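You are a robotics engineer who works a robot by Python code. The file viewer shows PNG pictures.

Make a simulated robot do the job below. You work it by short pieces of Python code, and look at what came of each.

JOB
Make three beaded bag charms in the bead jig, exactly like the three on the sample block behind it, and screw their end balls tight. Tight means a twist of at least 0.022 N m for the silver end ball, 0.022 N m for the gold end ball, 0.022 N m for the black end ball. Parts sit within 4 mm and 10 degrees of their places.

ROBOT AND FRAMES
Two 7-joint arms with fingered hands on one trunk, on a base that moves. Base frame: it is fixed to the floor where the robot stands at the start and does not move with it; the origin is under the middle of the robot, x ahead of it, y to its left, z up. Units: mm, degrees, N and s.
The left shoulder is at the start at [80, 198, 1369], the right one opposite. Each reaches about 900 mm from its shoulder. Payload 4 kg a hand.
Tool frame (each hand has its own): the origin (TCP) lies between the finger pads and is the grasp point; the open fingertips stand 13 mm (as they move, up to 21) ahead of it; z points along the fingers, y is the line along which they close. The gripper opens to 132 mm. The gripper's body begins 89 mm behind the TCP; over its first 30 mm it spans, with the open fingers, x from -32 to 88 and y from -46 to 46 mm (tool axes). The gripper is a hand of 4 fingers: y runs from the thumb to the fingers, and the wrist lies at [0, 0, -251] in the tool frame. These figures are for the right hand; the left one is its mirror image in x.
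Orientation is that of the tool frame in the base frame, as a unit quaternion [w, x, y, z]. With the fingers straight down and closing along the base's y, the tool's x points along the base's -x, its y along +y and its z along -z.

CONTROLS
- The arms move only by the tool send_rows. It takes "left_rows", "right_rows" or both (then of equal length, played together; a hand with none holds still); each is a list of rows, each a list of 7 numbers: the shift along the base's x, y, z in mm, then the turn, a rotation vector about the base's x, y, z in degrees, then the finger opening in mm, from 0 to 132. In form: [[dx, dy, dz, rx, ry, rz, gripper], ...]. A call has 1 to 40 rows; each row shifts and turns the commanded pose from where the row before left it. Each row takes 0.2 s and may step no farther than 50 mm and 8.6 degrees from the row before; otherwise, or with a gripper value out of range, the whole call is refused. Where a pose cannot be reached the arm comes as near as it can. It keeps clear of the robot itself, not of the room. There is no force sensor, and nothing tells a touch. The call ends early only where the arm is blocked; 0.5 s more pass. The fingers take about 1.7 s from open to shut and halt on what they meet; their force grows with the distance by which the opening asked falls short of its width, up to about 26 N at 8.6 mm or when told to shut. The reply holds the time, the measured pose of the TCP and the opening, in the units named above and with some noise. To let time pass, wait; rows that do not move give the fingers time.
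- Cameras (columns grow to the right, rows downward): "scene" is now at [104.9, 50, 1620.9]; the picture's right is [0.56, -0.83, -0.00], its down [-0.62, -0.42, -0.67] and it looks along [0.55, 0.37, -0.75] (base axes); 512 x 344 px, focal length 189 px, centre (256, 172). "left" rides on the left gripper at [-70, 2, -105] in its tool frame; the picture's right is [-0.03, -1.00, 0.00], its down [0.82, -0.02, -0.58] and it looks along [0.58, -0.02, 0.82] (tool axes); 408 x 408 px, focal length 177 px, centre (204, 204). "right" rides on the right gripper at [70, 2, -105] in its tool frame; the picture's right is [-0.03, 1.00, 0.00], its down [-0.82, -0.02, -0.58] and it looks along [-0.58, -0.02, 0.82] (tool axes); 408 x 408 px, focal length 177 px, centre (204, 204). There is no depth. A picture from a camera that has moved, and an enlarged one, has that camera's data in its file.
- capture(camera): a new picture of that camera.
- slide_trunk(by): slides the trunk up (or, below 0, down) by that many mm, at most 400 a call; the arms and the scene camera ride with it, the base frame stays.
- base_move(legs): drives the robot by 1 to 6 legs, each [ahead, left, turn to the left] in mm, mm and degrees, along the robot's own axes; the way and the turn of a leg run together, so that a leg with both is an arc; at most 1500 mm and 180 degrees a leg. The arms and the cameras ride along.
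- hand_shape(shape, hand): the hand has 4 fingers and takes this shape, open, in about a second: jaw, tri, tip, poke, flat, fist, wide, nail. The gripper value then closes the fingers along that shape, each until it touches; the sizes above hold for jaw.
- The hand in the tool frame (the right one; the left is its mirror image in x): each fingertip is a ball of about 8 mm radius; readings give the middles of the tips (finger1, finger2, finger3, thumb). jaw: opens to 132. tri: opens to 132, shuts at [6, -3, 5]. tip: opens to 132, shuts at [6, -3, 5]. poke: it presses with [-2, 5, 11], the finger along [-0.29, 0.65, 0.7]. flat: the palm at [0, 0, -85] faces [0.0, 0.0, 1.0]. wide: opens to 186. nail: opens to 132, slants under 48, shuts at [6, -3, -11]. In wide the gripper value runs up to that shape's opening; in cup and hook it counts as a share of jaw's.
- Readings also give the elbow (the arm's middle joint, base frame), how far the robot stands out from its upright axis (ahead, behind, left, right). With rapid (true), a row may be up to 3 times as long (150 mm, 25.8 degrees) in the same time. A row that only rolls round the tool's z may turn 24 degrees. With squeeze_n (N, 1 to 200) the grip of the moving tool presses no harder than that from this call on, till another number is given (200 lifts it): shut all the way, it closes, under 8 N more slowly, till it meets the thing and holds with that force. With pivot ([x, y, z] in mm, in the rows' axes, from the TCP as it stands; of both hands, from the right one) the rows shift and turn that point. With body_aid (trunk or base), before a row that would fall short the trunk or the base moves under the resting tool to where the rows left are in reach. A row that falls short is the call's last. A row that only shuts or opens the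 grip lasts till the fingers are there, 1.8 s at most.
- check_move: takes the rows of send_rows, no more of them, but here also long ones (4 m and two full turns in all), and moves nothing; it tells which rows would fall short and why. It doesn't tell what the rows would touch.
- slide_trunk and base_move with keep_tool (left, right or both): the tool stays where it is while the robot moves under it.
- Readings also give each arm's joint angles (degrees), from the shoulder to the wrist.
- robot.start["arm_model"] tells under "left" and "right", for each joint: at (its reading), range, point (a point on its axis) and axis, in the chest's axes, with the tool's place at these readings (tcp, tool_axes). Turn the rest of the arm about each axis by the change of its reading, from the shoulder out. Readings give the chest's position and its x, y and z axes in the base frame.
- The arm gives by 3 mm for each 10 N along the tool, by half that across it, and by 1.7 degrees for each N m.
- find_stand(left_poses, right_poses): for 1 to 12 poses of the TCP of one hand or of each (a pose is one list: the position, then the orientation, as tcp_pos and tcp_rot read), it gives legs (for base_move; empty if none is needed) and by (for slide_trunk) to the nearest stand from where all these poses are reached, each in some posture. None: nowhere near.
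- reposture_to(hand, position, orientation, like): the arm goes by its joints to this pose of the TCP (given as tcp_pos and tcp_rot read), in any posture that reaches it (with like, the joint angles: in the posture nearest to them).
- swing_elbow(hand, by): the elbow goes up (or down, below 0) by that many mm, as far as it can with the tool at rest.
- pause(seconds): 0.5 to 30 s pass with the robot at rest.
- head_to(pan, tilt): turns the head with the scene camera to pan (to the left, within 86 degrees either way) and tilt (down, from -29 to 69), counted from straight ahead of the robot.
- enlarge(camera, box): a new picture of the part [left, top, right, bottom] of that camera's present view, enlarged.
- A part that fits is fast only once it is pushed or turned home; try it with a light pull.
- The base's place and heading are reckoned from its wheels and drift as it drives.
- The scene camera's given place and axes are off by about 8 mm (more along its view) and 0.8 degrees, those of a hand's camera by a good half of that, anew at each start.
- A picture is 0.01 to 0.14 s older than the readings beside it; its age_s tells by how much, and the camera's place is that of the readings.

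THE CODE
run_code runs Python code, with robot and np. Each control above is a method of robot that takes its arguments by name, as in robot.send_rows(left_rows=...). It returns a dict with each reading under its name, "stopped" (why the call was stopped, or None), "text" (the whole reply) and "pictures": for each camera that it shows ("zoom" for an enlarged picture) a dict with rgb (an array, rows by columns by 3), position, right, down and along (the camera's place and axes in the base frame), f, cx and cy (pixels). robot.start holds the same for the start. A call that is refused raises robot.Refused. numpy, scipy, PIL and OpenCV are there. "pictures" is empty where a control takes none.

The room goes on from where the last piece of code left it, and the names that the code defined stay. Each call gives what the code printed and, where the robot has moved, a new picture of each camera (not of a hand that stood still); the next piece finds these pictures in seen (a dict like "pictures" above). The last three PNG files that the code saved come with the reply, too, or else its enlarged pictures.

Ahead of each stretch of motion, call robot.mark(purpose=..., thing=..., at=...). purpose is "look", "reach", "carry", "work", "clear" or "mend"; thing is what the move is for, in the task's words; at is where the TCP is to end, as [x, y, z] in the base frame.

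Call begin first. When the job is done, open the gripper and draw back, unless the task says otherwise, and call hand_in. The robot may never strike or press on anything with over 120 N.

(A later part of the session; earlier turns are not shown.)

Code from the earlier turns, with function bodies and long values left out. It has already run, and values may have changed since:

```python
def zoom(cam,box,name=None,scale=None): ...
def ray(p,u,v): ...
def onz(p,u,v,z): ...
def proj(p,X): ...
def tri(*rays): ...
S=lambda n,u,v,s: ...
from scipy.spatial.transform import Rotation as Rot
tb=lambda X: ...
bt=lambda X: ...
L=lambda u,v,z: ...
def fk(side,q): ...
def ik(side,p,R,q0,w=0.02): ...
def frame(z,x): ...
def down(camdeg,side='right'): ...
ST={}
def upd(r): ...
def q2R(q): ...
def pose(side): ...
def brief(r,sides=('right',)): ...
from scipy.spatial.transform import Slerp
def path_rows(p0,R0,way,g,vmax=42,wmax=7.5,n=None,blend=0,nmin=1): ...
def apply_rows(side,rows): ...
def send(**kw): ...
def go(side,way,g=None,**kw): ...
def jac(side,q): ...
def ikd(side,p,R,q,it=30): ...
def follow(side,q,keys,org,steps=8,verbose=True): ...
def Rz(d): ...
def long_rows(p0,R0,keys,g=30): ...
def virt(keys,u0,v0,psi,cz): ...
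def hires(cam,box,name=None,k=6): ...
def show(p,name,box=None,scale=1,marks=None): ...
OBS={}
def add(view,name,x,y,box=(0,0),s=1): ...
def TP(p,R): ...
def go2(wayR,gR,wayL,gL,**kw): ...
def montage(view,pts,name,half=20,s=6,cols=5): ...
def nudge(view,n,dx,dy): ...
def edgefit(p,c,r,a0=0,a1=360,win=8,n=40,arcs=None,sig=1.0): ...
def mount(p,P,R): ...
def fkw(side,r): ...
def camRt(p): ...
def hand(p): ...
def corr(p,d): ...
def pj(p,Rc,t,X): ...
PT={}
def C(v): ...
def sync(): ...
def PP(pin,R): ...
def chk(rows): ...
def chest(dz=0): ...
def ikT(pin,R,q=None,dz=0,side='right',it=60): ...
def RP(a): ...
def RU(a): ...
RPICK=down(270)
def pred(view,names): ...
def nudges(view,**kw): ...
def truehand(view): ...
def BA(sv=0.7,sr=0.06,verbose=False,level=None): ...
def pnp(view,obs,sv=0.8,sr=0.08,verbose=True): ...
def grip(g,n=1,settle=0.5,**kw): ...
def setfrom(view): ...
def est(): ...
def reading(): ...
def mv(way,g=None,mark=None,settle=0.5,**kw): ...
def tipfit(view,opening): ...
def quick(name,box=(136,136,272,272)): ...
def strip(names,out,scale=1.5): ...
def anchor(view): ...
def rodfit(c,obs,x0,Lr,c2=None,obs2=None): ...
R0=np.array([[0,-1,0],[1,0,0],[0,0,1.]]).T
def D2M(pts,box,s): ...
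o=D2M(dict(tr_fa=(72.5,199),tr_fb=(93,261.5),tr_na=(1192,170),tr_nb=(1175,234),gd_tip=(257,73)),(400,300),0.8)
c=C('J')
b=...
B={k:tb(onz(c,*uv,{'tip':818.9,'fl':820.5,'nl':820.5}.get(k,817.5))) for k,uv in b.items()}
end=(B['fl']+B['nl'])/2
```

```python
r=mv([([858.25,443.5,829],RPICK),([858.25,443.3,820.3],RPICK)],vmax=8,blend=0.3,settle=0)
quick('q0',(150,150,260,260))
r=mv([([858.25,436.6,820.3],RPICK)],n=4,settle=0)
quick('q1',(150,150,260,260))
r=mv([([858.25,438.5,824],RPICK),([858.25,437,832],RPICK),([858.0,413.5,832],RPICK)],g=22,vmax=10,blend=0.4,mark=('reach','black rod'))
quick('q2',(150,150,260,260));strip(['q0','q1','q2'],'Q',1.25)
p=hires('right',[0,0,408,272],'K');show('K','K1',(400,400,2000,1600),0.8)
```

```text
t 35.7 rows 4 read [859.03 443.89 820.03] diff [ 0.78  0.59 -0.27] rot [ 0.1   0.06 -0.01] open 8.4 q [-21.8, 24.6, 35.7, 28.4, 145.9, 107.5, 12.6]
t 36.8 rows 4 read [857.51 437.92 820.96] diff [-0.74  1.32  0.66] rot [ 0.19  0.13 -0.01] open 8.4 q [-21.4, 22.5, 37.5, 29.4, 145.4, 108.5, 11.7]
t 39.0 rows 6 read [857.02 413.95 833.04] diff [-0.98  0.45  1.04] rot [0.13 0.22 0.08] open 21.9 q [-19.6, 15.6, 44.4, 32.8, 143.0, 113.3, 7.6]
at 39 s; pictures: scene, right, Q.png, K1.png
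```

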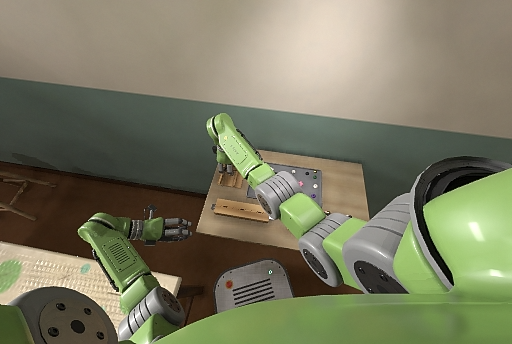

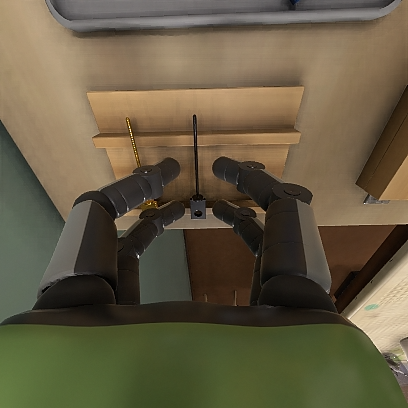

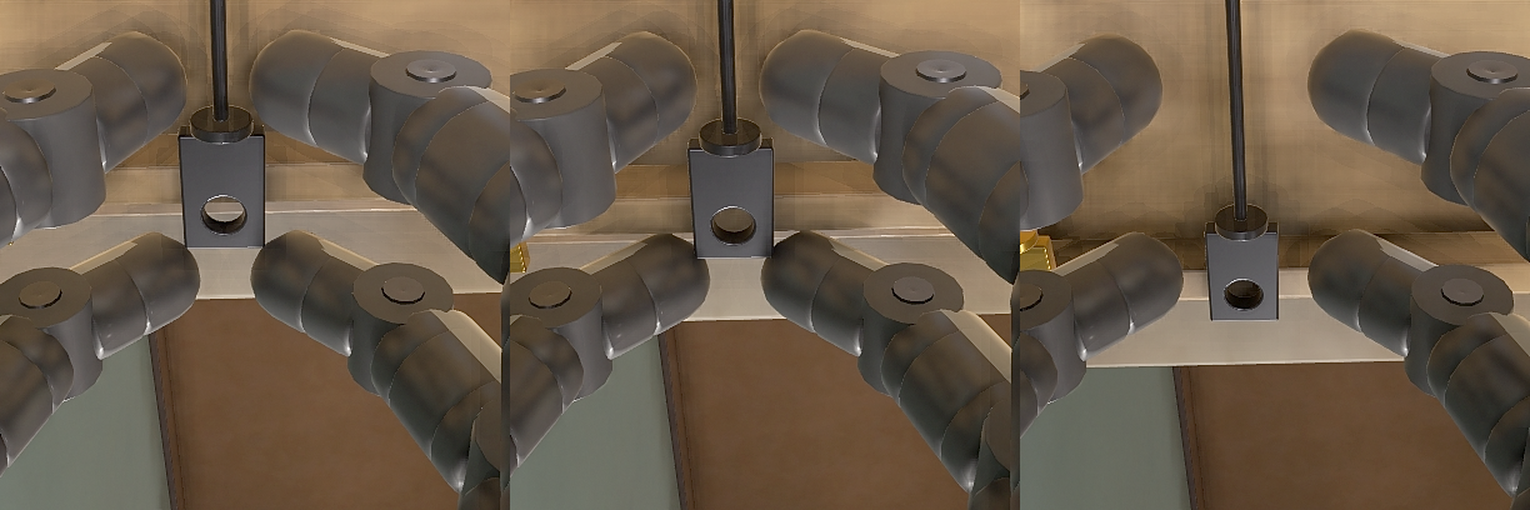

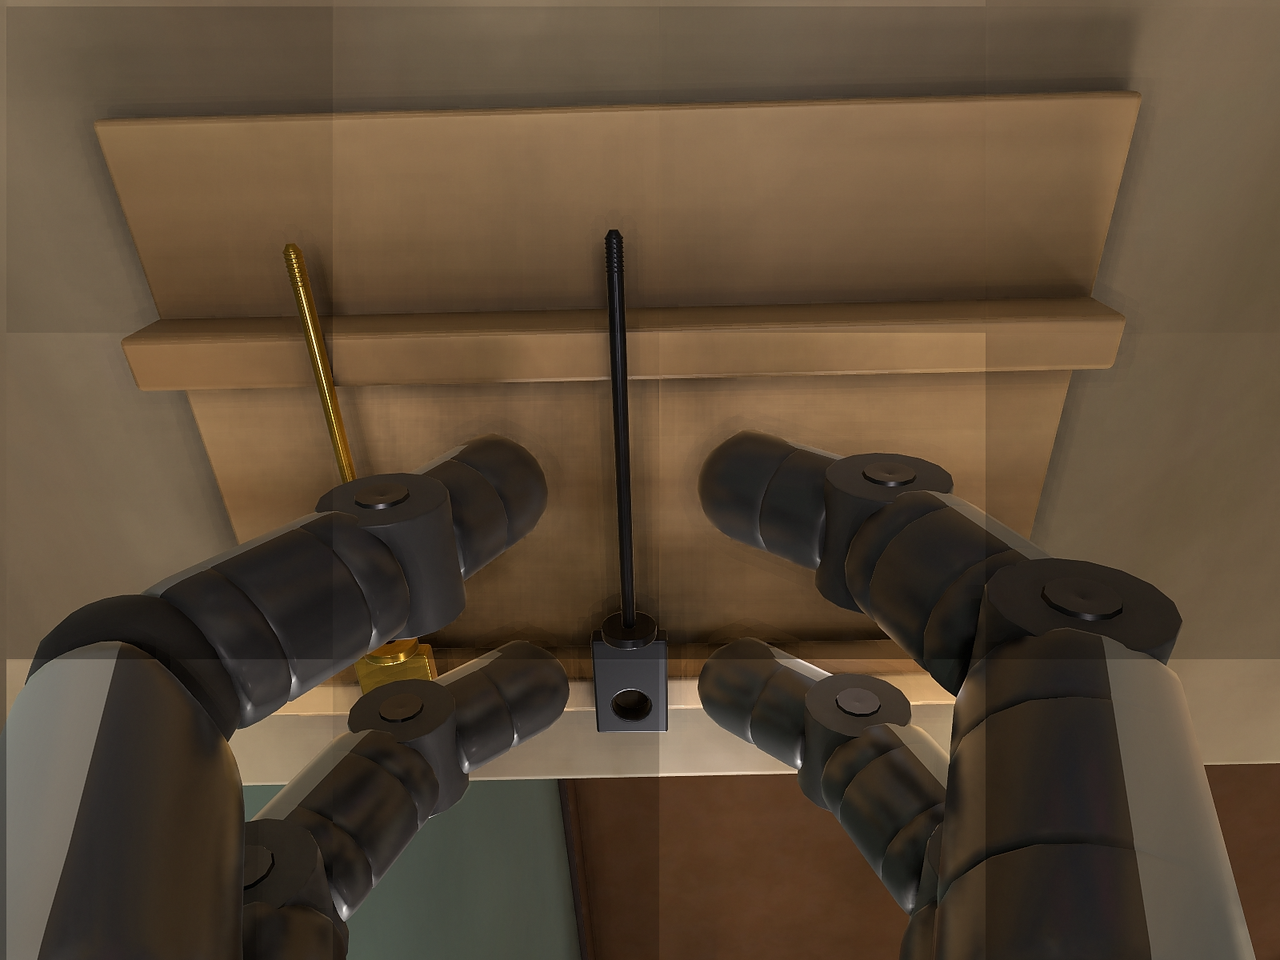

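```python
o=D2M(dict(tr_fa=(123,342),tr_fb=(140,388),tr_na=(1123,319),tr_nb=(1111,365),gd_tip=(290,245)),(400,400),0.8)
pnp('K',o,sv=1.5,sr=0.1);print(setfrom('K')[0]);c=C('K')
b=D2M(dict(tip=(613,231),fl=(599,730),nl=(666,730),fr=(594,643),nr=(665,642),hr_a=(680,679),hr_b=(680,707)),(400,400),0.8)
montage('K',{**o,**b},'mK',cols=6)
B={k:tb(onz(c,*uv,{'tip':818.9,'hr_a':817.5,'hr_b':817.5}.get(k,820.5))) for k,uv in b.items()};print(B)
```

```text
pnp K [ 1.07 -0.47  0.63 -0.01 -0.03  0.07] rms 1.04 max 2.1
[856.52 413.12 831.98]
{'tip': array([857.14, 344.32, 818.9 ]), 'fl': array([864.18, 432.2 , 820.5 ]), 'nl': array([851.07, 432.49, 820.5 ]), 'fr': array([863.88, 411.63, 820.5 ]), 'nr': array([850.96, 411.69, 820.5 ]), 'hr_a': array([848.21, 422.34, 817.5 ]), 'hr_b': array([848.24, 429.19, 817.5 ])}
at 39 s; pictures: mK.png
```

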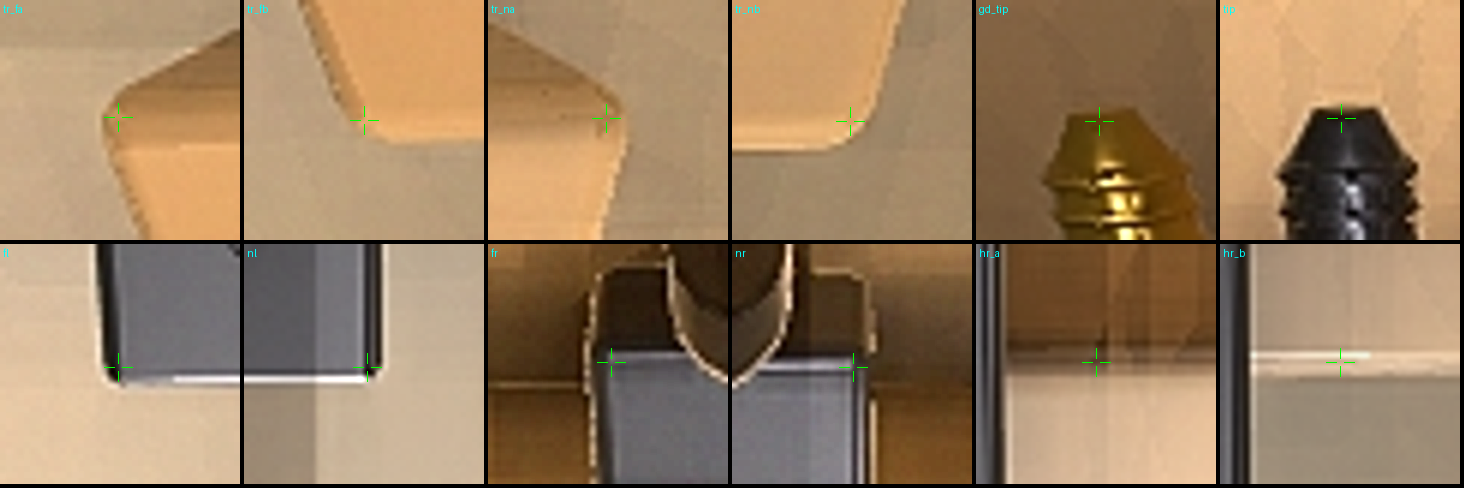

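```python
r=mv([([857.5,414.0,826],RPICK),([857.5,414.2,819.2],RPICK)],vmax=6,blend=0.4,g=19)
p=hires('right',[0,0,408,272],'L');anchor('L')
o=pred('L',['gd_tip','tr_na','tr_nb','tr_fa','tr_fb'])
PT['b_tip']=bt([857.14,344.2,818.9]);PT['b_fl']=bt([864.25,432.6,820.5]);PT['b_nl']=bt([851.0,432.8,820.5])
o.update(pred('L',['b_tip','b_fl','b_nl']));OBSL=o;montage('L',o,'mL',cols=4);show('L','L1',(816,816,1632,1632))
```

```text
t 40.5 rows 4 read [858.18 413.53 819.48] diff [ 0.68 -0.67  0.28] rot [-0.38  0.16  0.08] open 18.9 q [-19.7, 17.3, 41.5, 32.0, 143.8, 110.9, 8.9]
at 41 s; pictures: scene, right, mL.png, L1.png
```

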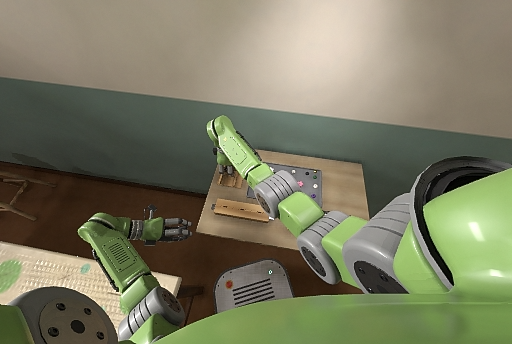

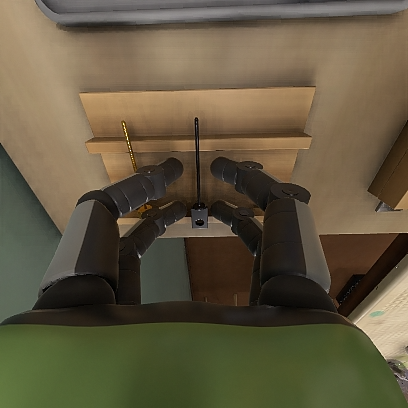

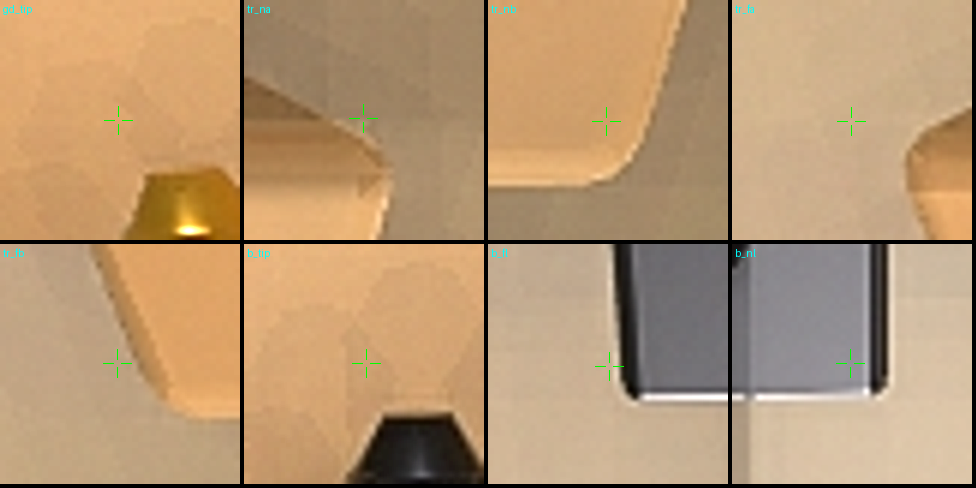

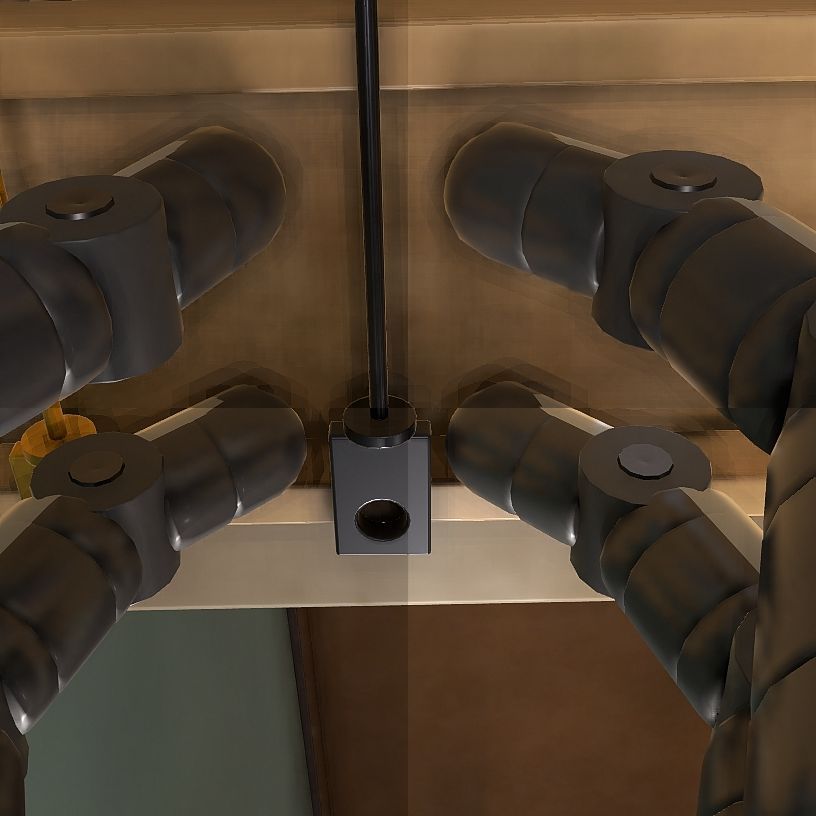

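```python
def nd(o,**kw):
    o=dict(o)
    for n,d in kw.items():
        if d is None:o.pop(n,None)
        else:o[n]=(o[n][0]+d[0]/6,o[n][1]+d[1]/6)
    return o
o=nd(OBSL,gd_tip=(65,55),tr_na=(10,45),tr_nb=(14,42),tr_fa=(68,42),tr_fb=(62,38),b_tip=(52,54),b_fl=(24,30),b_nl=(26,30))
pnp('L',o,sv=2,sr=0.15);print(setfrom('L')[0])
P,R=truehand('L')
for n in('b_tip','b_fl','b_nl'): print(n,R.T@(PT[n]-P))
t=tipfit('L',19)
```

```text
pnp L [-0.05  0.83 -0.04  0.06 -0.02 -0.07] rms 0.43 max 1.0
[858.2  413.31 819.24]
b_tip [51.11  1.11  5.72]
b_fl [-37.28  -6.06   3.62]
b_nl [-37.49   7.19   3.64]
thumb [ 3.89 -3.38] tool [ 18.32 -17.03   5.23]
f1 [-3.22 -2.12] tool [18.22 17.12  5.13]
f3 [-0.12  1.43] tool [-18.16 -17.52   4.88]
f2 [2.13 3.06] tool [-18.33  17.78   4.73]
at 41 s; pictures: none, as the robot has not moved
```

```python
r=mv([([857.65,414.4,819.2],RPICK)],settle=0)
quick('q0',(160,170,250,260))
r=grip(10.5,settle=0,squeeze_n=6);quick('q1',(160,170,250,260))
r=upd(robot.pause(seconds=0.5));print(r['clock'],r['right_opening'],r['right_fingertips']);quick('q2',(160,170,250,260))
strip(['q0','q1','q2'],'Q',1.25)
```

```text
t 41.0 rows 1 read [858.01 414.69 819.08] diff [ 0.36  0.29 -0.12] rot [-0.38  0.16  0.08] open 18.9 q [-19.9, 17.6, 41.3, 31.8, 143.8, 110.9, 9.1]
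t 42.0 open 12.8 [[18.0, 7.0, 1.7], [-17.8, 12.5, 3.8], [-18.3, -13.1, 2.8], [17.0, -8.6, 3.1]]
42.5 12.7 [[18.0, 7.0, 1.7], [-17.8, 12.5, 3.8], [-18.3, -13.1, 2.8], [17.0, -8.6, 3.1]]
at 43 s; pictures: scene, right, Q.png
```

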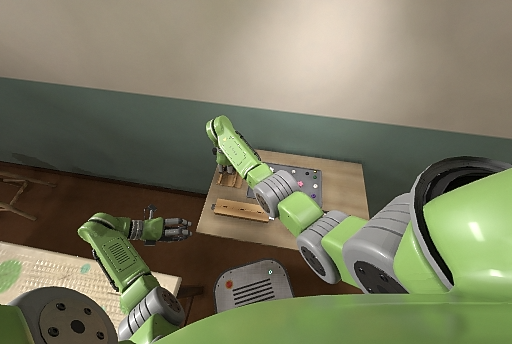

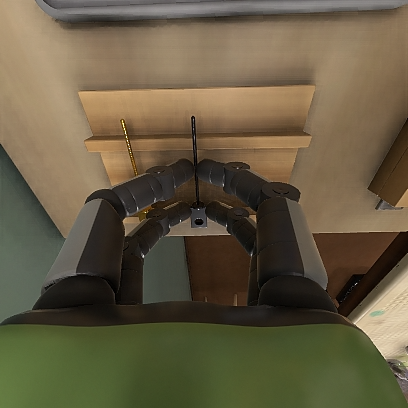

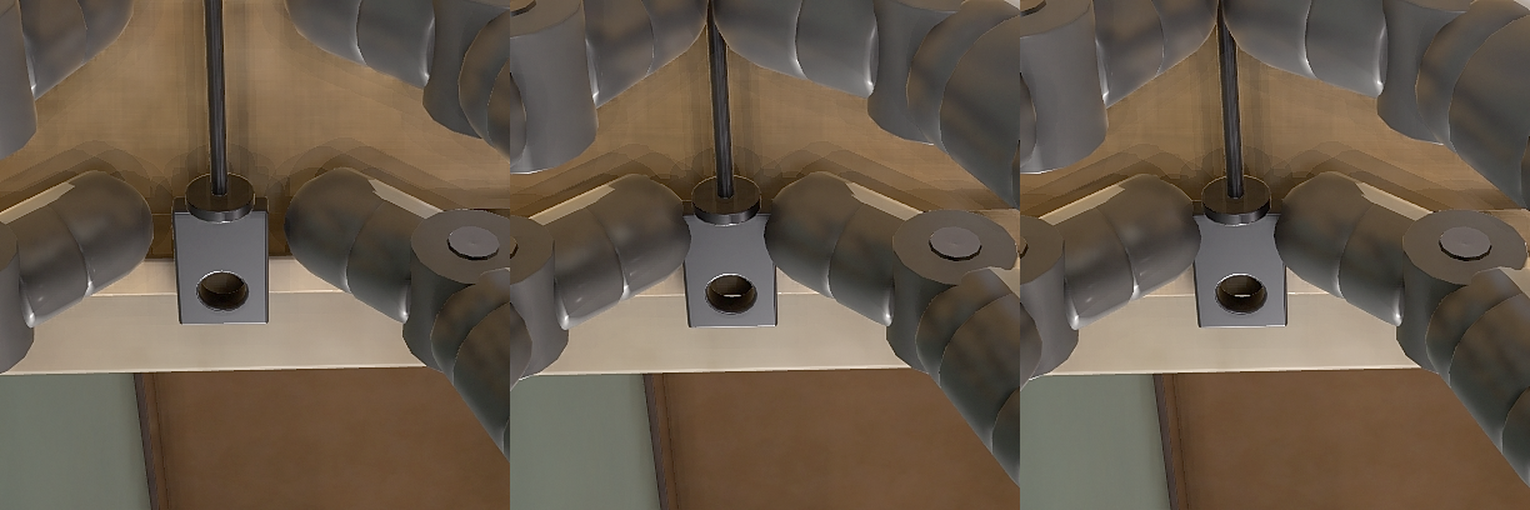

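```python
p=hires('right',[136,68,272,272],'M');anchor('M');show('M','M1',(100,200,700,1050),1.5)
print(robot.pause(seconds=0.5)['text'])
```

```text
clock: 43.0
left_tcp_pos: [331.3, 660.3, 838.0]
left_tcp_rot: [0.156, -0.338, 0.842, -0.391]
left_opening: 19.1
left_shape: jaw
left_fingertips: [[-18.6, 18.2, 5.3], [17.7, 17.8, 5.4], [17.7, -18.1, 5.6], [-17.5, -18.5, 5.0]]
left_joint angles: [33.5, -30.9, 55.5, 64.2, 152.7, 159.4, 172.7]
left_elbow: [151.3, 498.3, 1045.0]
right_tcp_pos: [639.7, 695.9, 824.0]
right_tcp_rot: [0.003, 0.832, -0.554, 0.002]
right_opening: 12.7
right_shape: jaw
right_fingertips: [[18.0, 7.0, 1.7], [-17.8, 12.5, 3.8], [-18.3, -13.1, 2.8], [17.0, -8.6, 3.1]]
right_joint angles: [-19.9, 17.6, 41.3, 31.8, 143.8, 110.9, 9.1]
right_elbow: [522.5, 415.0, 1107.9]
trunk travel left (down, up): [-734.0, 106.0]
robot x, y, heading: [244.1, 285.3, 47.6]
stands out: [631.0, 275.0, 439.0, 284.0]
chest position: [242.6, 292.6, 1323.9]
chest axes: [[0.6715, 0.741, -0.002], [-0.741, 0.6715, -0.0007], [0.0008, 0.002, 1.0]]
head pan, tilt: [-15.0, 59.9]
at 43 s; pictures: scene, M1.png
```

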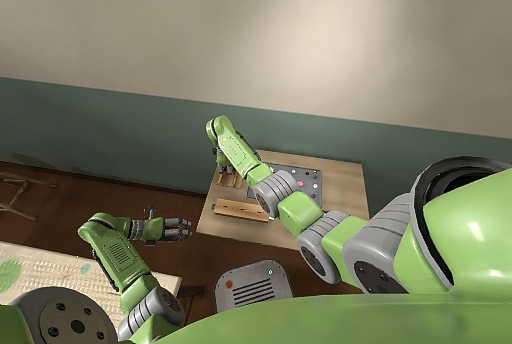

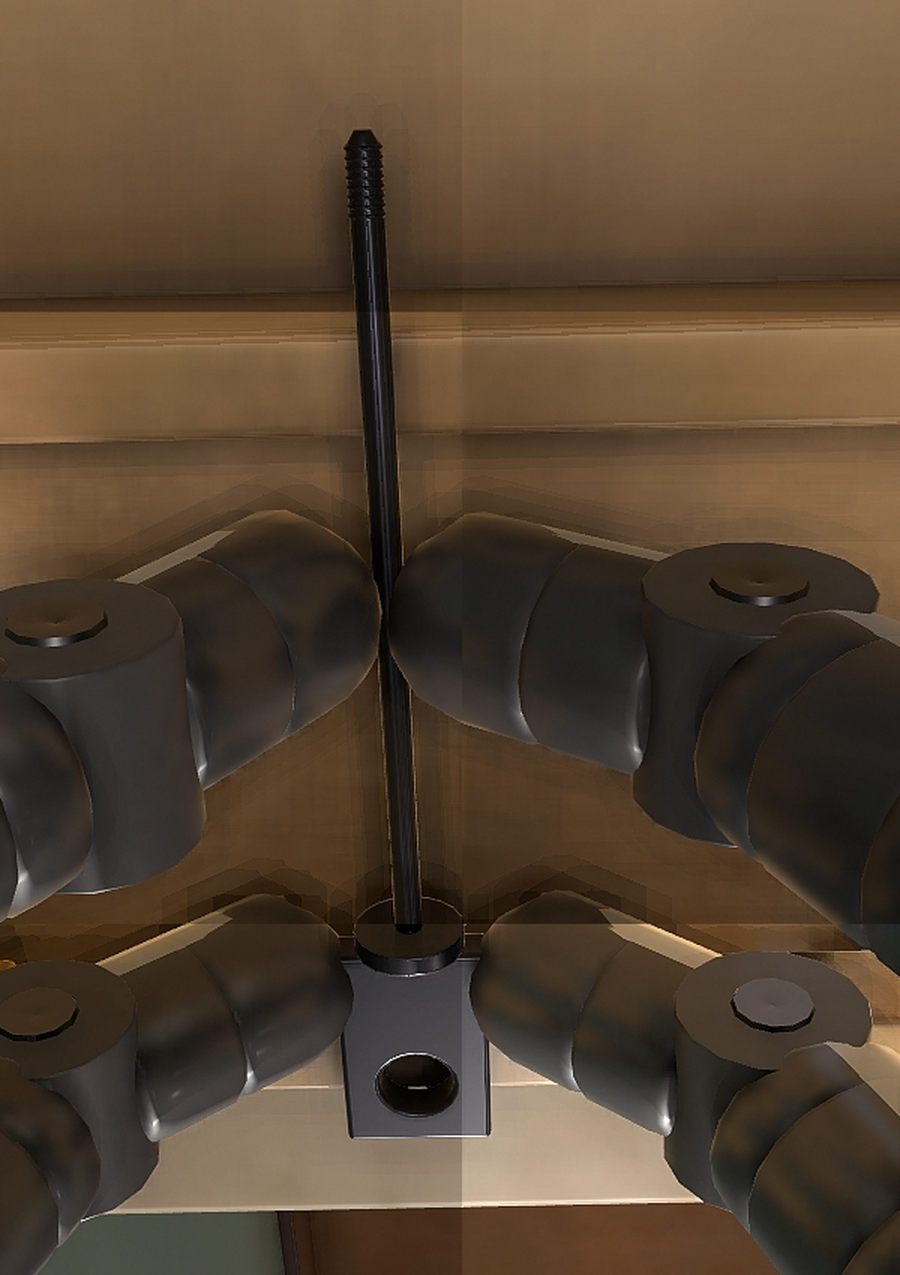

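```python
bx=(145,105,255,245)
bx=(130,105,270,245)
quick('q0',bx)
r=mv([([857.65,414.4,824.5],RPICK)],n=2,settle=0,mark=('carry','black rod'));print(r['right_fingertips'],r['right_opening'])
quick('q1',bx)
r=upd(robot.pause(seconds=1.0));print(r['clock'],r['right_opening'],r['right_fingertips']);quick('q2',bx)
strip(['q0','q1','q2'],'Q',1.3)
```

```text
t 43.8 rows 2 read [859.72 415.16 823.98] diff [ 2.07  0.76 -0.52] rot [-0.38  0.16  0.08] open 12.7 q [-19.9, 17.2, 42.2, 32.0, 143.3, 111.9, 8.5]
[[18.0, 7.0, 1.7], [-17.8, 12.5, 3.8], [-18.3, -13.1, 2.8], [17.0, -8.6, 3.1]] 12.7
44.8 12.7 [[18.0, 7.0, 1.7], [-17.8, 12.5, 3.8], [-18.3, -13.1, 2.8], [17.0, -8.6, 3.1]]
at 45 s; pictures: scene, right, Q.png
```

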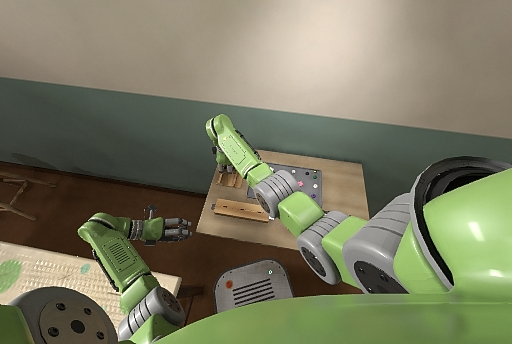

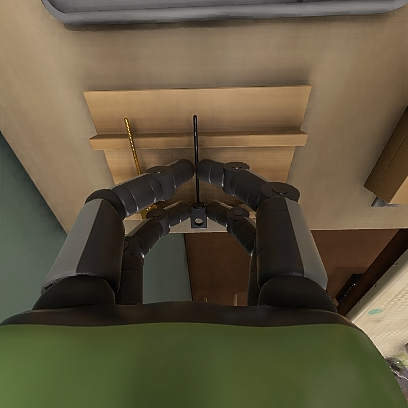

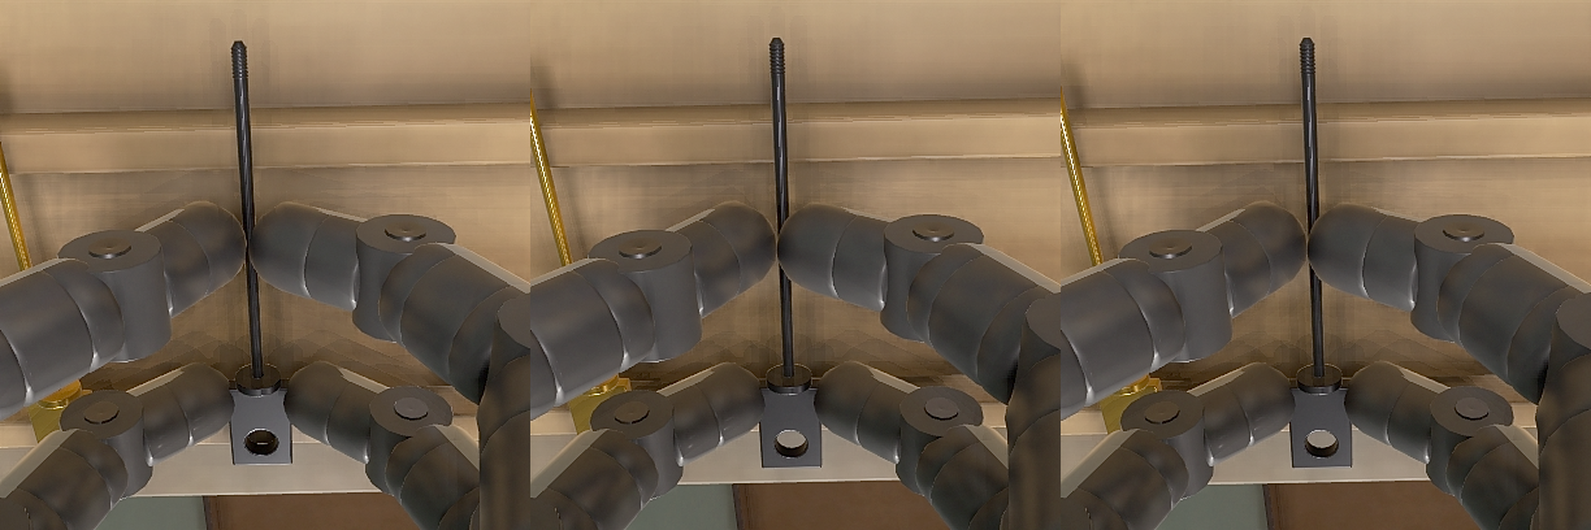

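```python
r=mv([([857.65,413,846],RPICK)],n=4,settle=0);print(r['right_fingertips'],r['right_opening'])
quick('q0',bx)
r=upd(robot.pause(seconds=1.0));print(r['clock'],r['right_opening'],r['right_fingertips']);quick('q1',bx)
strip(['q2','q0','q1'],'Q',1.3)
p=hires('right',[136,68,272,272],'M2');anchor('M2');show('M2','M1',(100,200,700,1050),1.5)
```

```text
t 45.8 rows 4 read [857.09 414.26 846.23] diff [-0.56  1.26  0.23] rot [ 0.1   0.06 -0.01] open 12.7 q [-19.6, 15.1, 46.6, 33.1, 141.3, 116.3, 6.0]
[[18.0, 7.0, 1.7], [-17.8, 12.5, 3.8], [-18.3, -13.1, 2.8], [17.0, -8.6, 3.1]] 12.7
46.8 12.7 [[18.0, 7.0, 1.7], [-17.8, 12.5, 3.8], [-18.3, -13.1, 2.8], [17.0, -8.6, 3.1]]
at 47 s; pictures: scene, right, Q.png, M1.png
```

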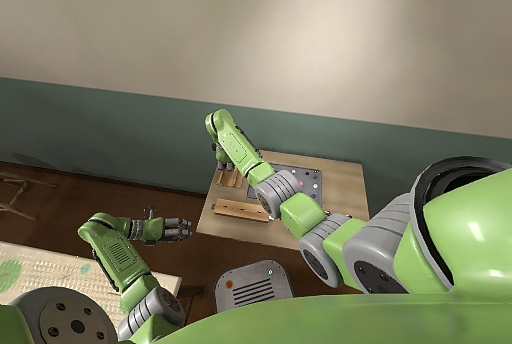

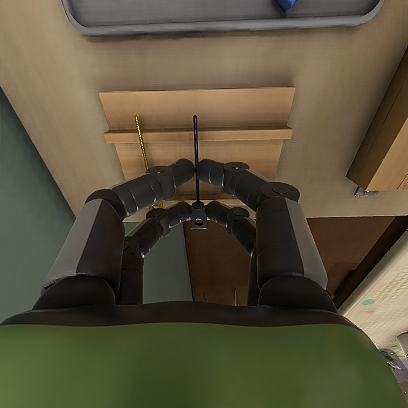

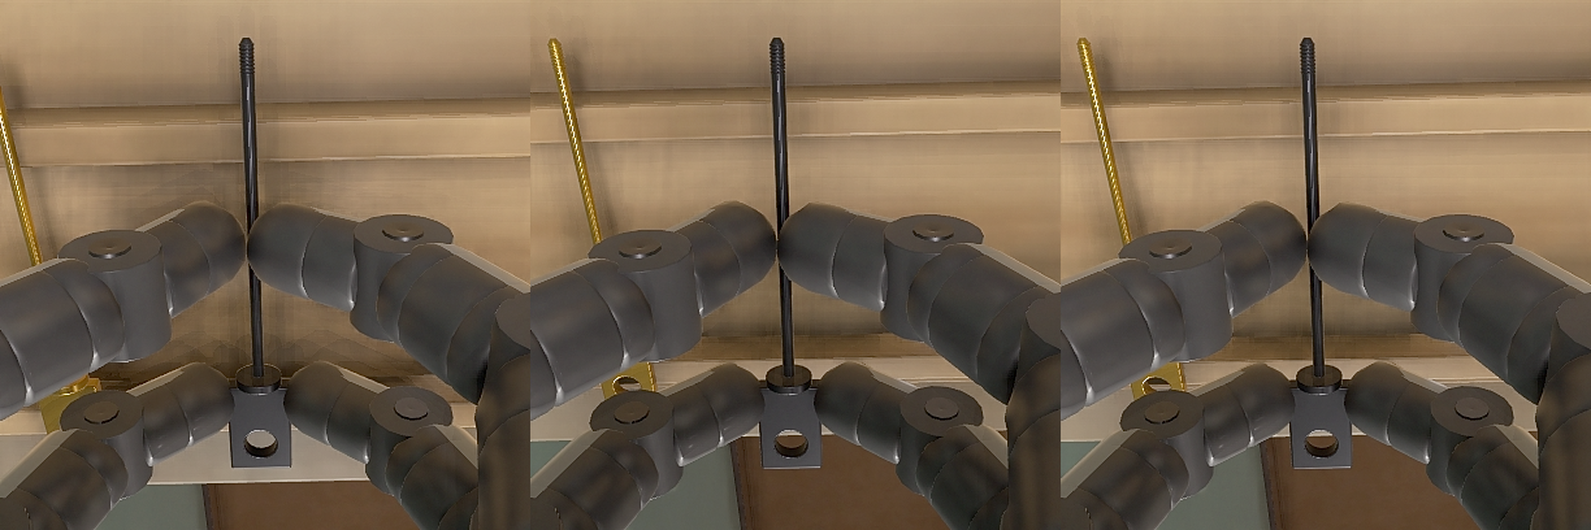

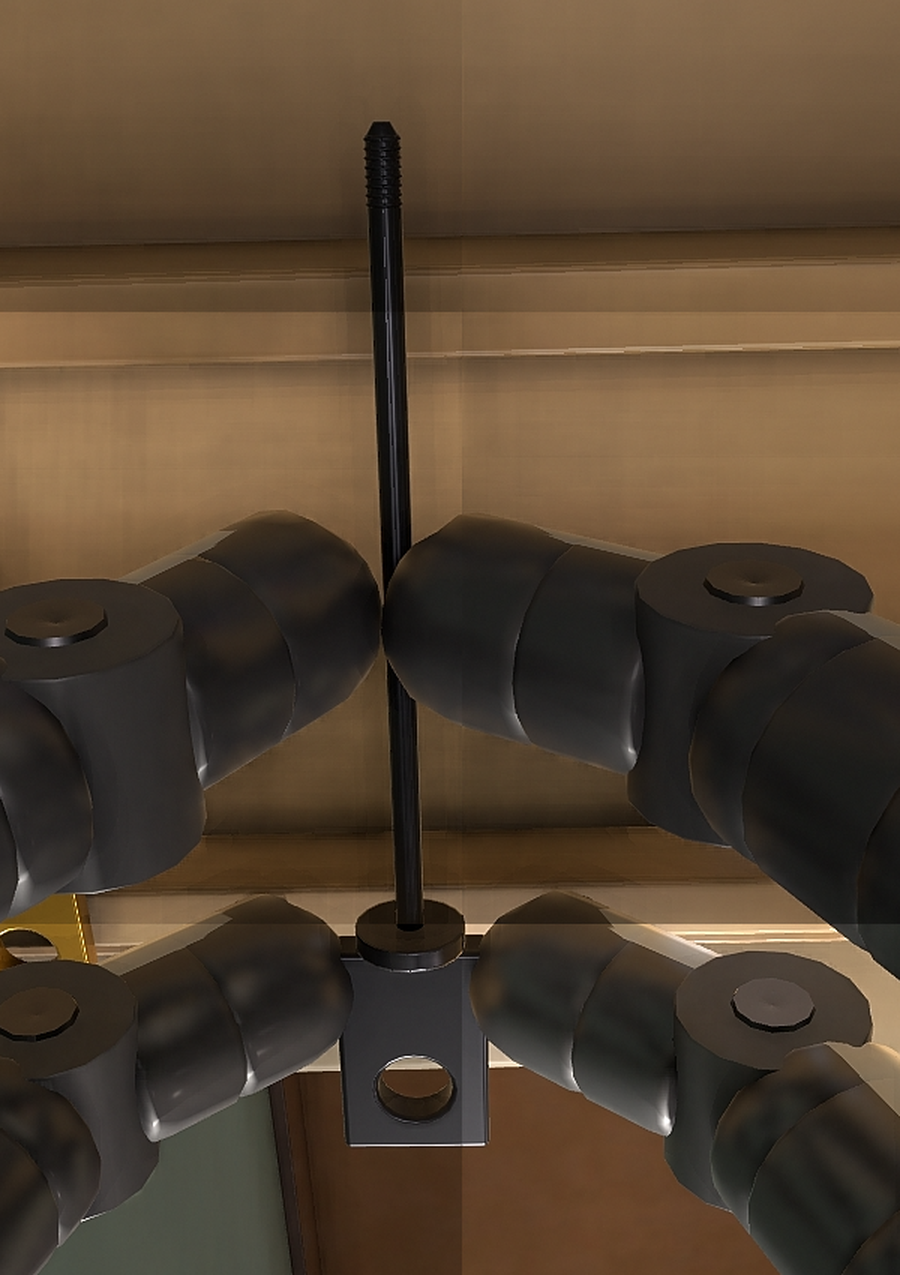

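```python
def rodobs(d,Lr,box,s):
    M=dict(tip=(Lr,0,0),a=(0,6.6,1.5),b=(0,-6.6,1.5),eye=(6.7,0,1.5),base=(23.6,0,0),sa=(21.1,6.6,1.5),sb=(21.1,-6.6,1.5))
    return [(M[k],(box[0]+x/s,box[1]+y/s)) for k,(x,y) in d.items()]
c=C('M2');pe,Re=est()
o,R=rodfit(c,rodobs(dict(tip=(381,124),a=(349,1144),b=(487,1144),eye=(416,1089),base=(410,925),sa=(343,957),sb=(482,957)),88.3,(100,200),1.5),(pe+[0,18.3,0],R0),88.3)
rod_o=Re.T@(o-pe);rod_R=Re.T@R;print('in hand',rod_o,rod_R)
# check the same model on the rod lying on the rack (view L)
o2,R2=rodfit(C('L'),[((88.3,0,0),o_) for o_ in [nd(OBSL,b_tip=(52,54))['b_tip']]]+rodobs(dict(a=(338,553),b=(429,553),eye=(382,520),base=(379,413),sa=(332,437),sb=(428,436)),88.3,(816,816),1),(np.array([857,432.7,819]),R0),88.3)
SL={i:np.mean([tb(PT[f's{i}_{a}{b}']) for a in'nf' for b in'lr'],0) for i in(1,2,3)};print(SL)
```

```text
rod fit rms 1.03 end [857.79 431.45 847.25] axis [-0.  -1.  -0.1] width [ 1.   -0.   -0.03] tip [857.51 343.55 838.86] sd [0.07 0.13 0.19 1.1  0.65 0.12]
in hand [-18.45  -0.14  -1.25] [[ 1.    0.    0.1 ]
 [ 0.   -1.   -0.03]
 [ 0.1   0.03 -1.  ]]
rod fit rms 0.80 end [857.75 432.73 818.93] axis [-0.01 -1.   -0.02] width [ 1.   -0.01 -0.01] tip [857.14 344.45 817.25] sd [0.07 0.19 0.18 1.   0.65 0.1 ]
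{1: array([679.14, 369.55, 827.99]), 2: array([679.78, 299.56, 828.  ]), 3: array([680.33, 229.65, 827.98])}
at 47 s; pictures: none, as the robot has not moved
```

```python
RPUT=Rz(1.9)@RU(-2)
rod_o=np.array([-18.4,-0.14,-1.0])
def pin_for(endpos,R): return np.array(endpos,float)-R@rod_o
tg=pin_for(SL[3]+[0,0,14],RPUT);print(tg)
sl=Slerp([0,1],Rot.from_matrix([RPICK,RPUT]))
way=[([845,400,885],sl(0.05).as_matrix()),([720,260,900],sl(0.85).as_matrix()),(tg+[0,0,15],RPUT),(tg,RPUT)]
r=mv(way,blend=1.0,mark=('carry','black rod'),wmax=7)
print(r['right_fingertips'])
p=hires('right',[68,68,340,340],'N');show('N','N1',(300,150,1350,1500),0.9)
p=hires('left',[272,68,408,204],'LN');show('LN','LN1',scale=1.3)
```

```text
[680.69 229.52 860.4 ]
t 51.7 rows 20 read [681.2  229.16 859.5 ] diff [ 0.51 -0.36 -0.9 ] rot [ 0.1  -0.18  0.29] open 12.7 q [-84.4, -47.9, 68.8, 34.5, 49.0, 133.1, -13.6]
[[18.0, 7.0, 1.7], [-17.8, 12.5, 3.8], [-18.3, -13.1, 2.8], [17.0, -8.6, 3.1]]
at 52 s; pictures: scene, right, N1.png, LN1.png
```

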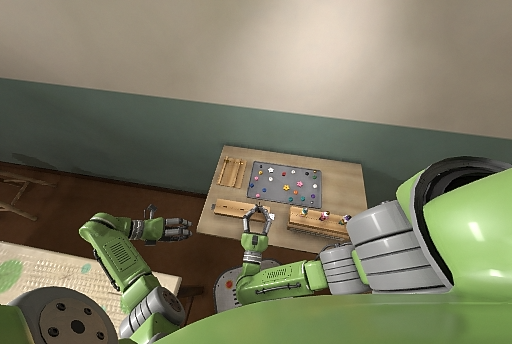

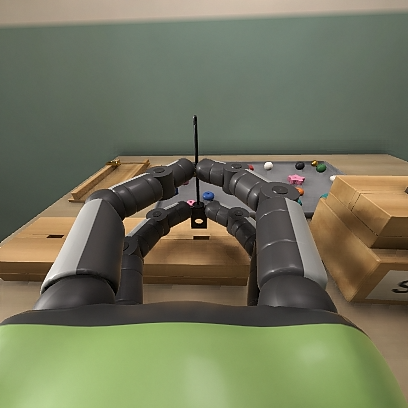

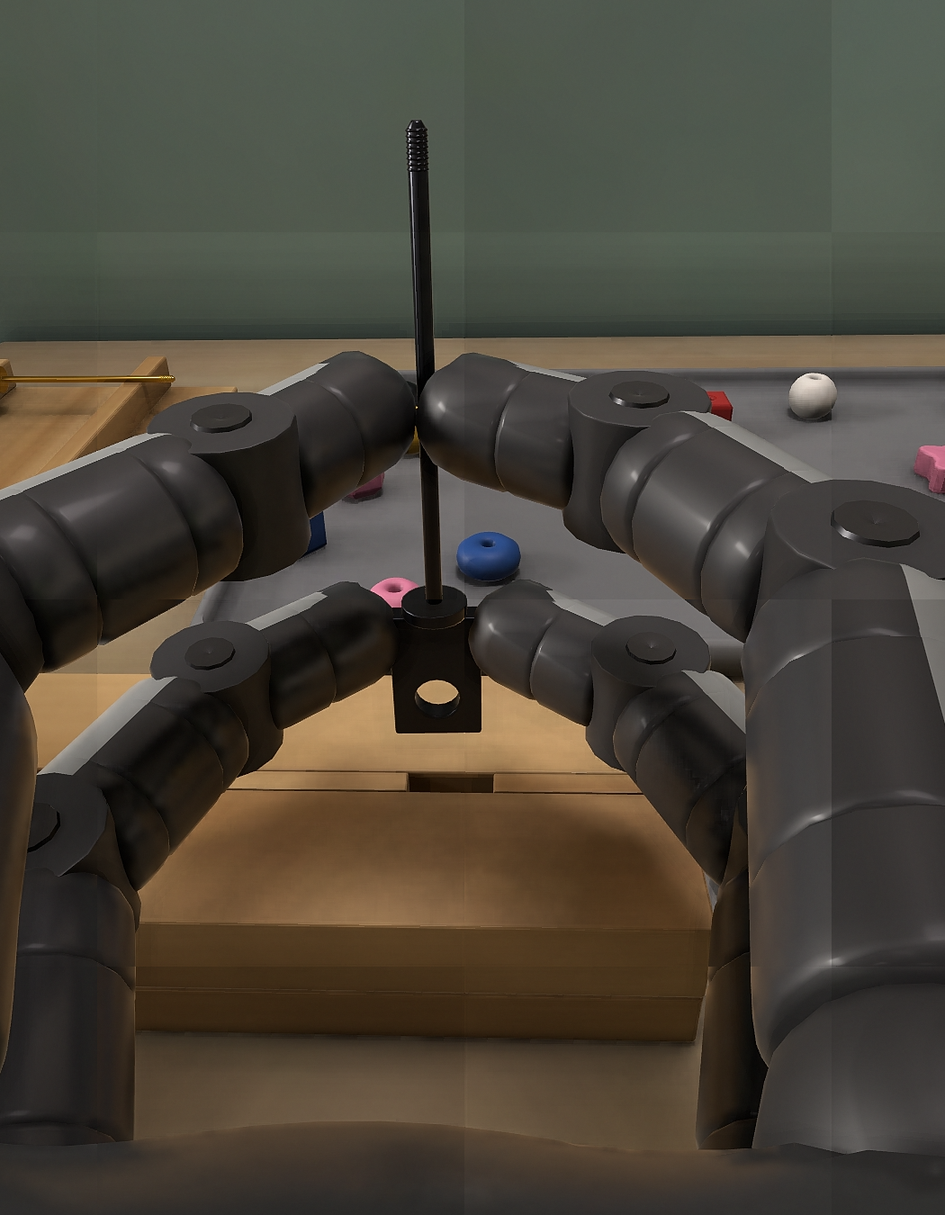

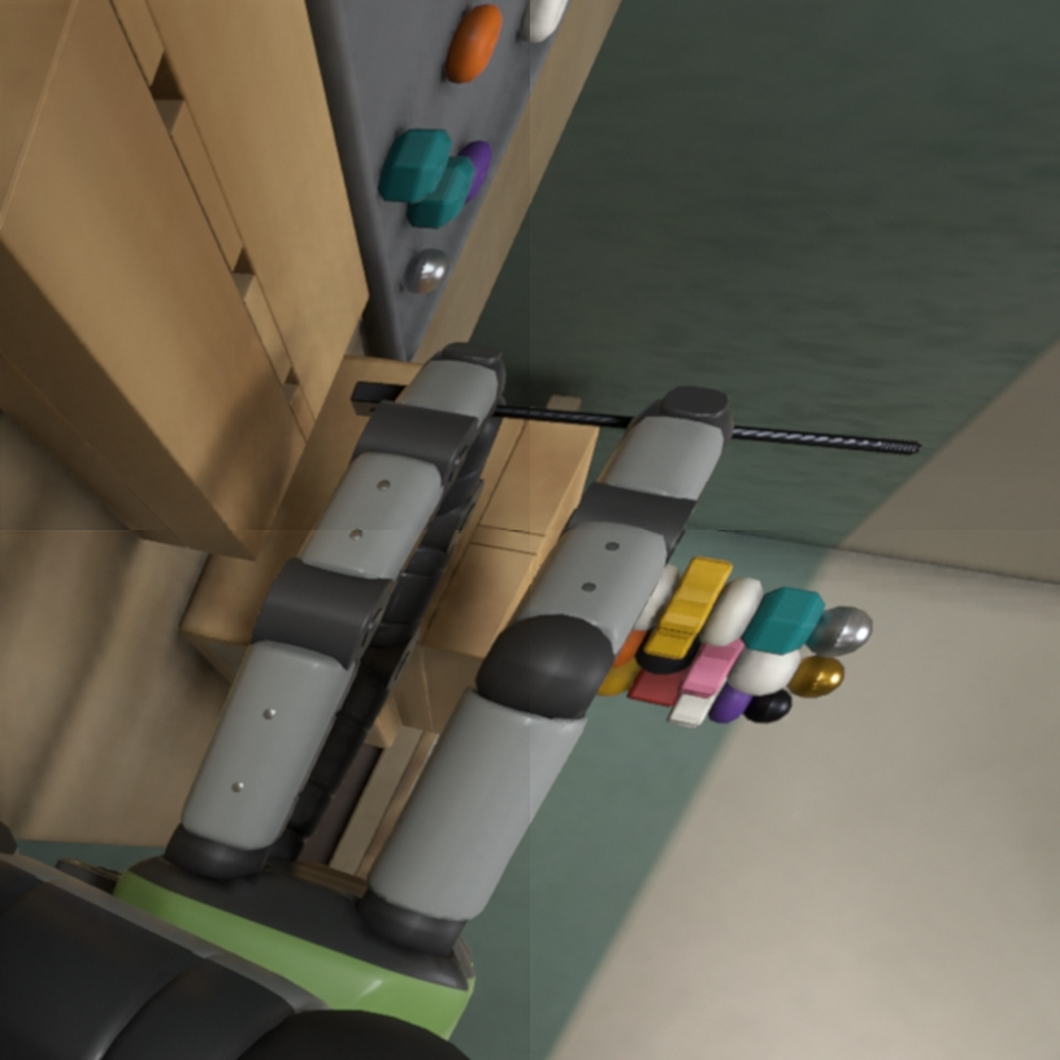

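```python
show('N','N1',(700,900,900,1080),5);show('LN','LN1',(180,250,340,370),6.5)
anchor('N')
o=pred('N',['jig_nr','jig_nl','jig_fr','jig_fl','gd_tip','tr_fa','tr_fb','s2_nr','s2_fr','s2_nl','s2_fl','s1_nr']);print(o);montage('N',o,'mN',half=30,s=4)
```

```text
Traceback (most recent call last):
  File "code58", line 4, in <module>
    o=pred('N',['jig_nr','jig_nl','jig_fr','jig_fl','gd_tip','tr_fa','tr_fb','s2_nr','s2_fr','s2_nl','s2_fl','s1_nr']);print(o);montage('N',o,'mN',half=30,s=4)
  File "code30", line 5, in pred
    uv=proj(c,PT[n])
              ~~^^^
KeyError: 'jig_nr'
at 52 s; pictures: N1.png, LN1.png
```

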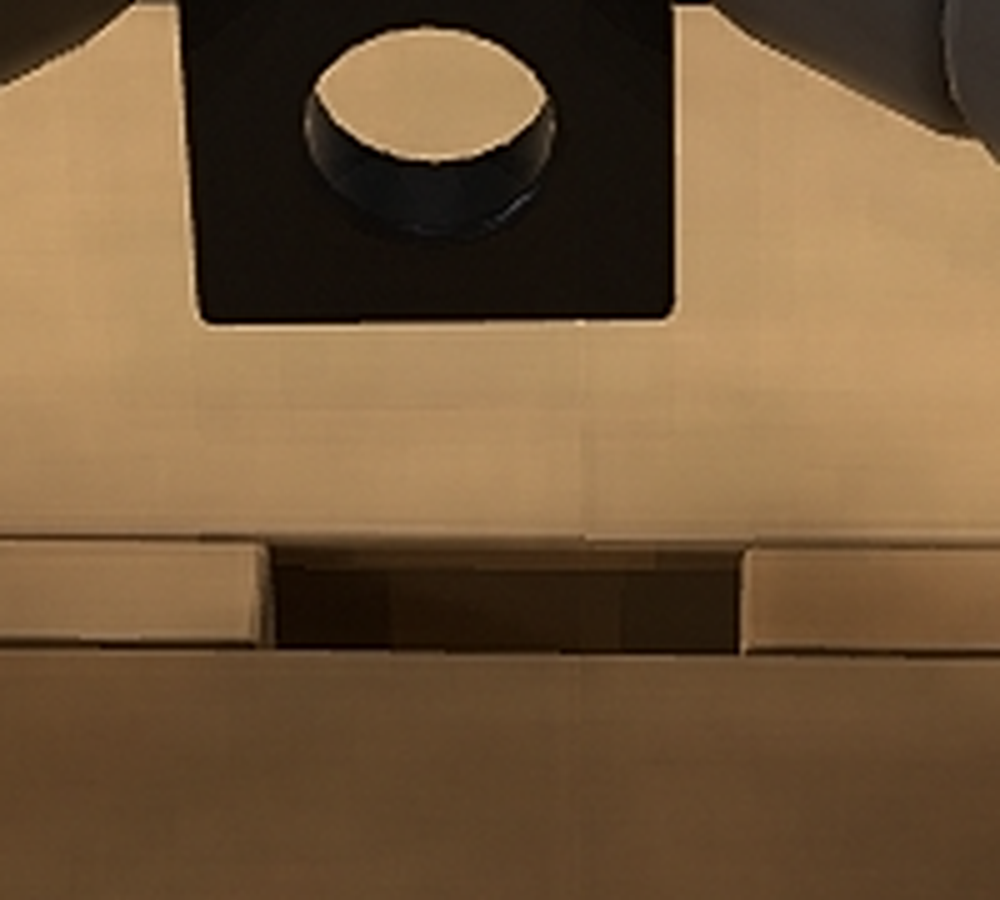

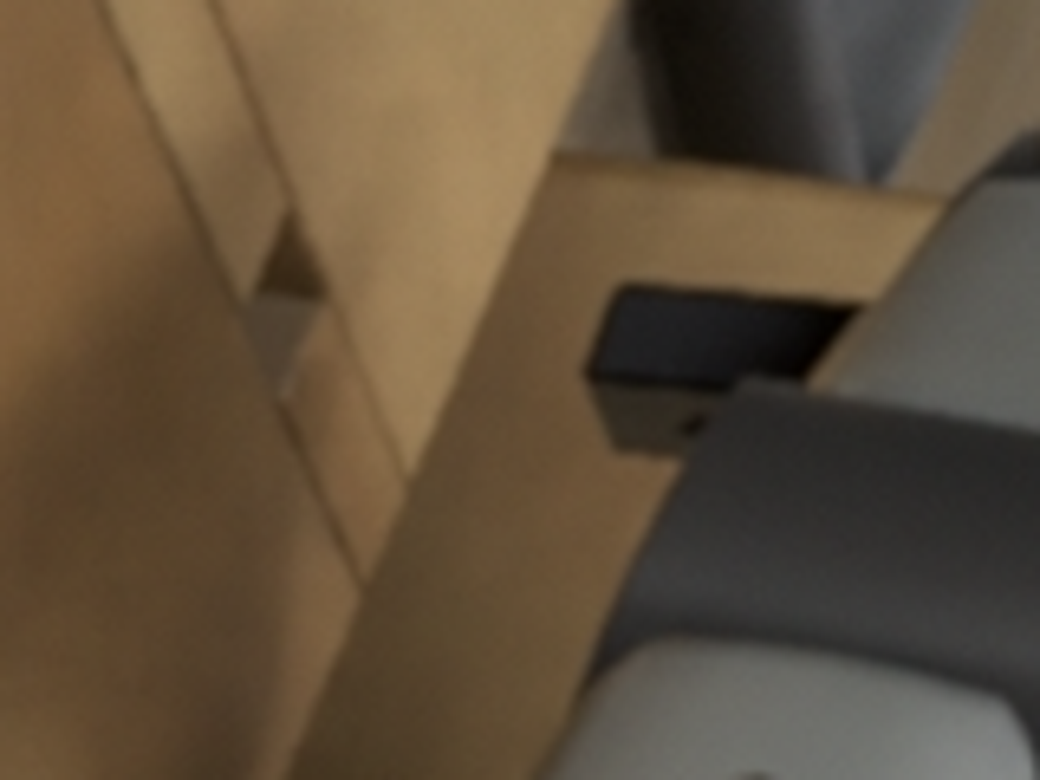

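```python
OBS['N']=D2M(dict(s3_fl=(266,543),s3_fr=(744,547),s3_nl=(268,648),s3_nr=(744,654)),(700,900),5)
OBS['N'].update(D2M(dict(gd_tip=(174,379)),(300,150),0.9))
OBS['LN']={k:(u-408-1.1,v-408-0.5) for k,(u,v) in OBS['LB'].items() if k[:2] in('s1','s2') or k in('jig_fr','jig_nr')}
OBS['LN'].update(D2M(dict(s3_nl=(246,306),s3_fl=(293,205),s3_fr=(331,298),s3_nr=(282,400)),(180,250),6.5))
o=pred('N',['jig_nl','jig_fl','gd_tip','tr_fa','tr_fb','s2_nr','s2_fr','s2_nl','s2_fl','s1_nr']);print(o);montage('N',o,'mN',half=30,s=4);oN=o
montage('LN',OBS['LN'],'mLN',half=15,s=8)
```

```text
{'gd_tip': (np.float64(489.6933505356635), np.float64(574.9119889078115)), 'tr_fa': (np.float64(478.76031279945647), np.float64(550.2838183176018)), 'tr_fb': (np.float64(459.7337751445527), np.float64(550.5010372008991)), 's2_nr': (np.float64(386.1795218509094), np.float64(1032.050551284693)), 's2_fr': (np.float64(395.27150294971375), np.float64(1012.1146180015216)), 's2_nl': (np.float64(290.124067361857), np.float64(1031.0665007329328)), 's2_fl': (np.float64(303.02523902414623), np.float64(1011.3906092164393))}
at 52 s; pictures: mN.png, mLN.png
```

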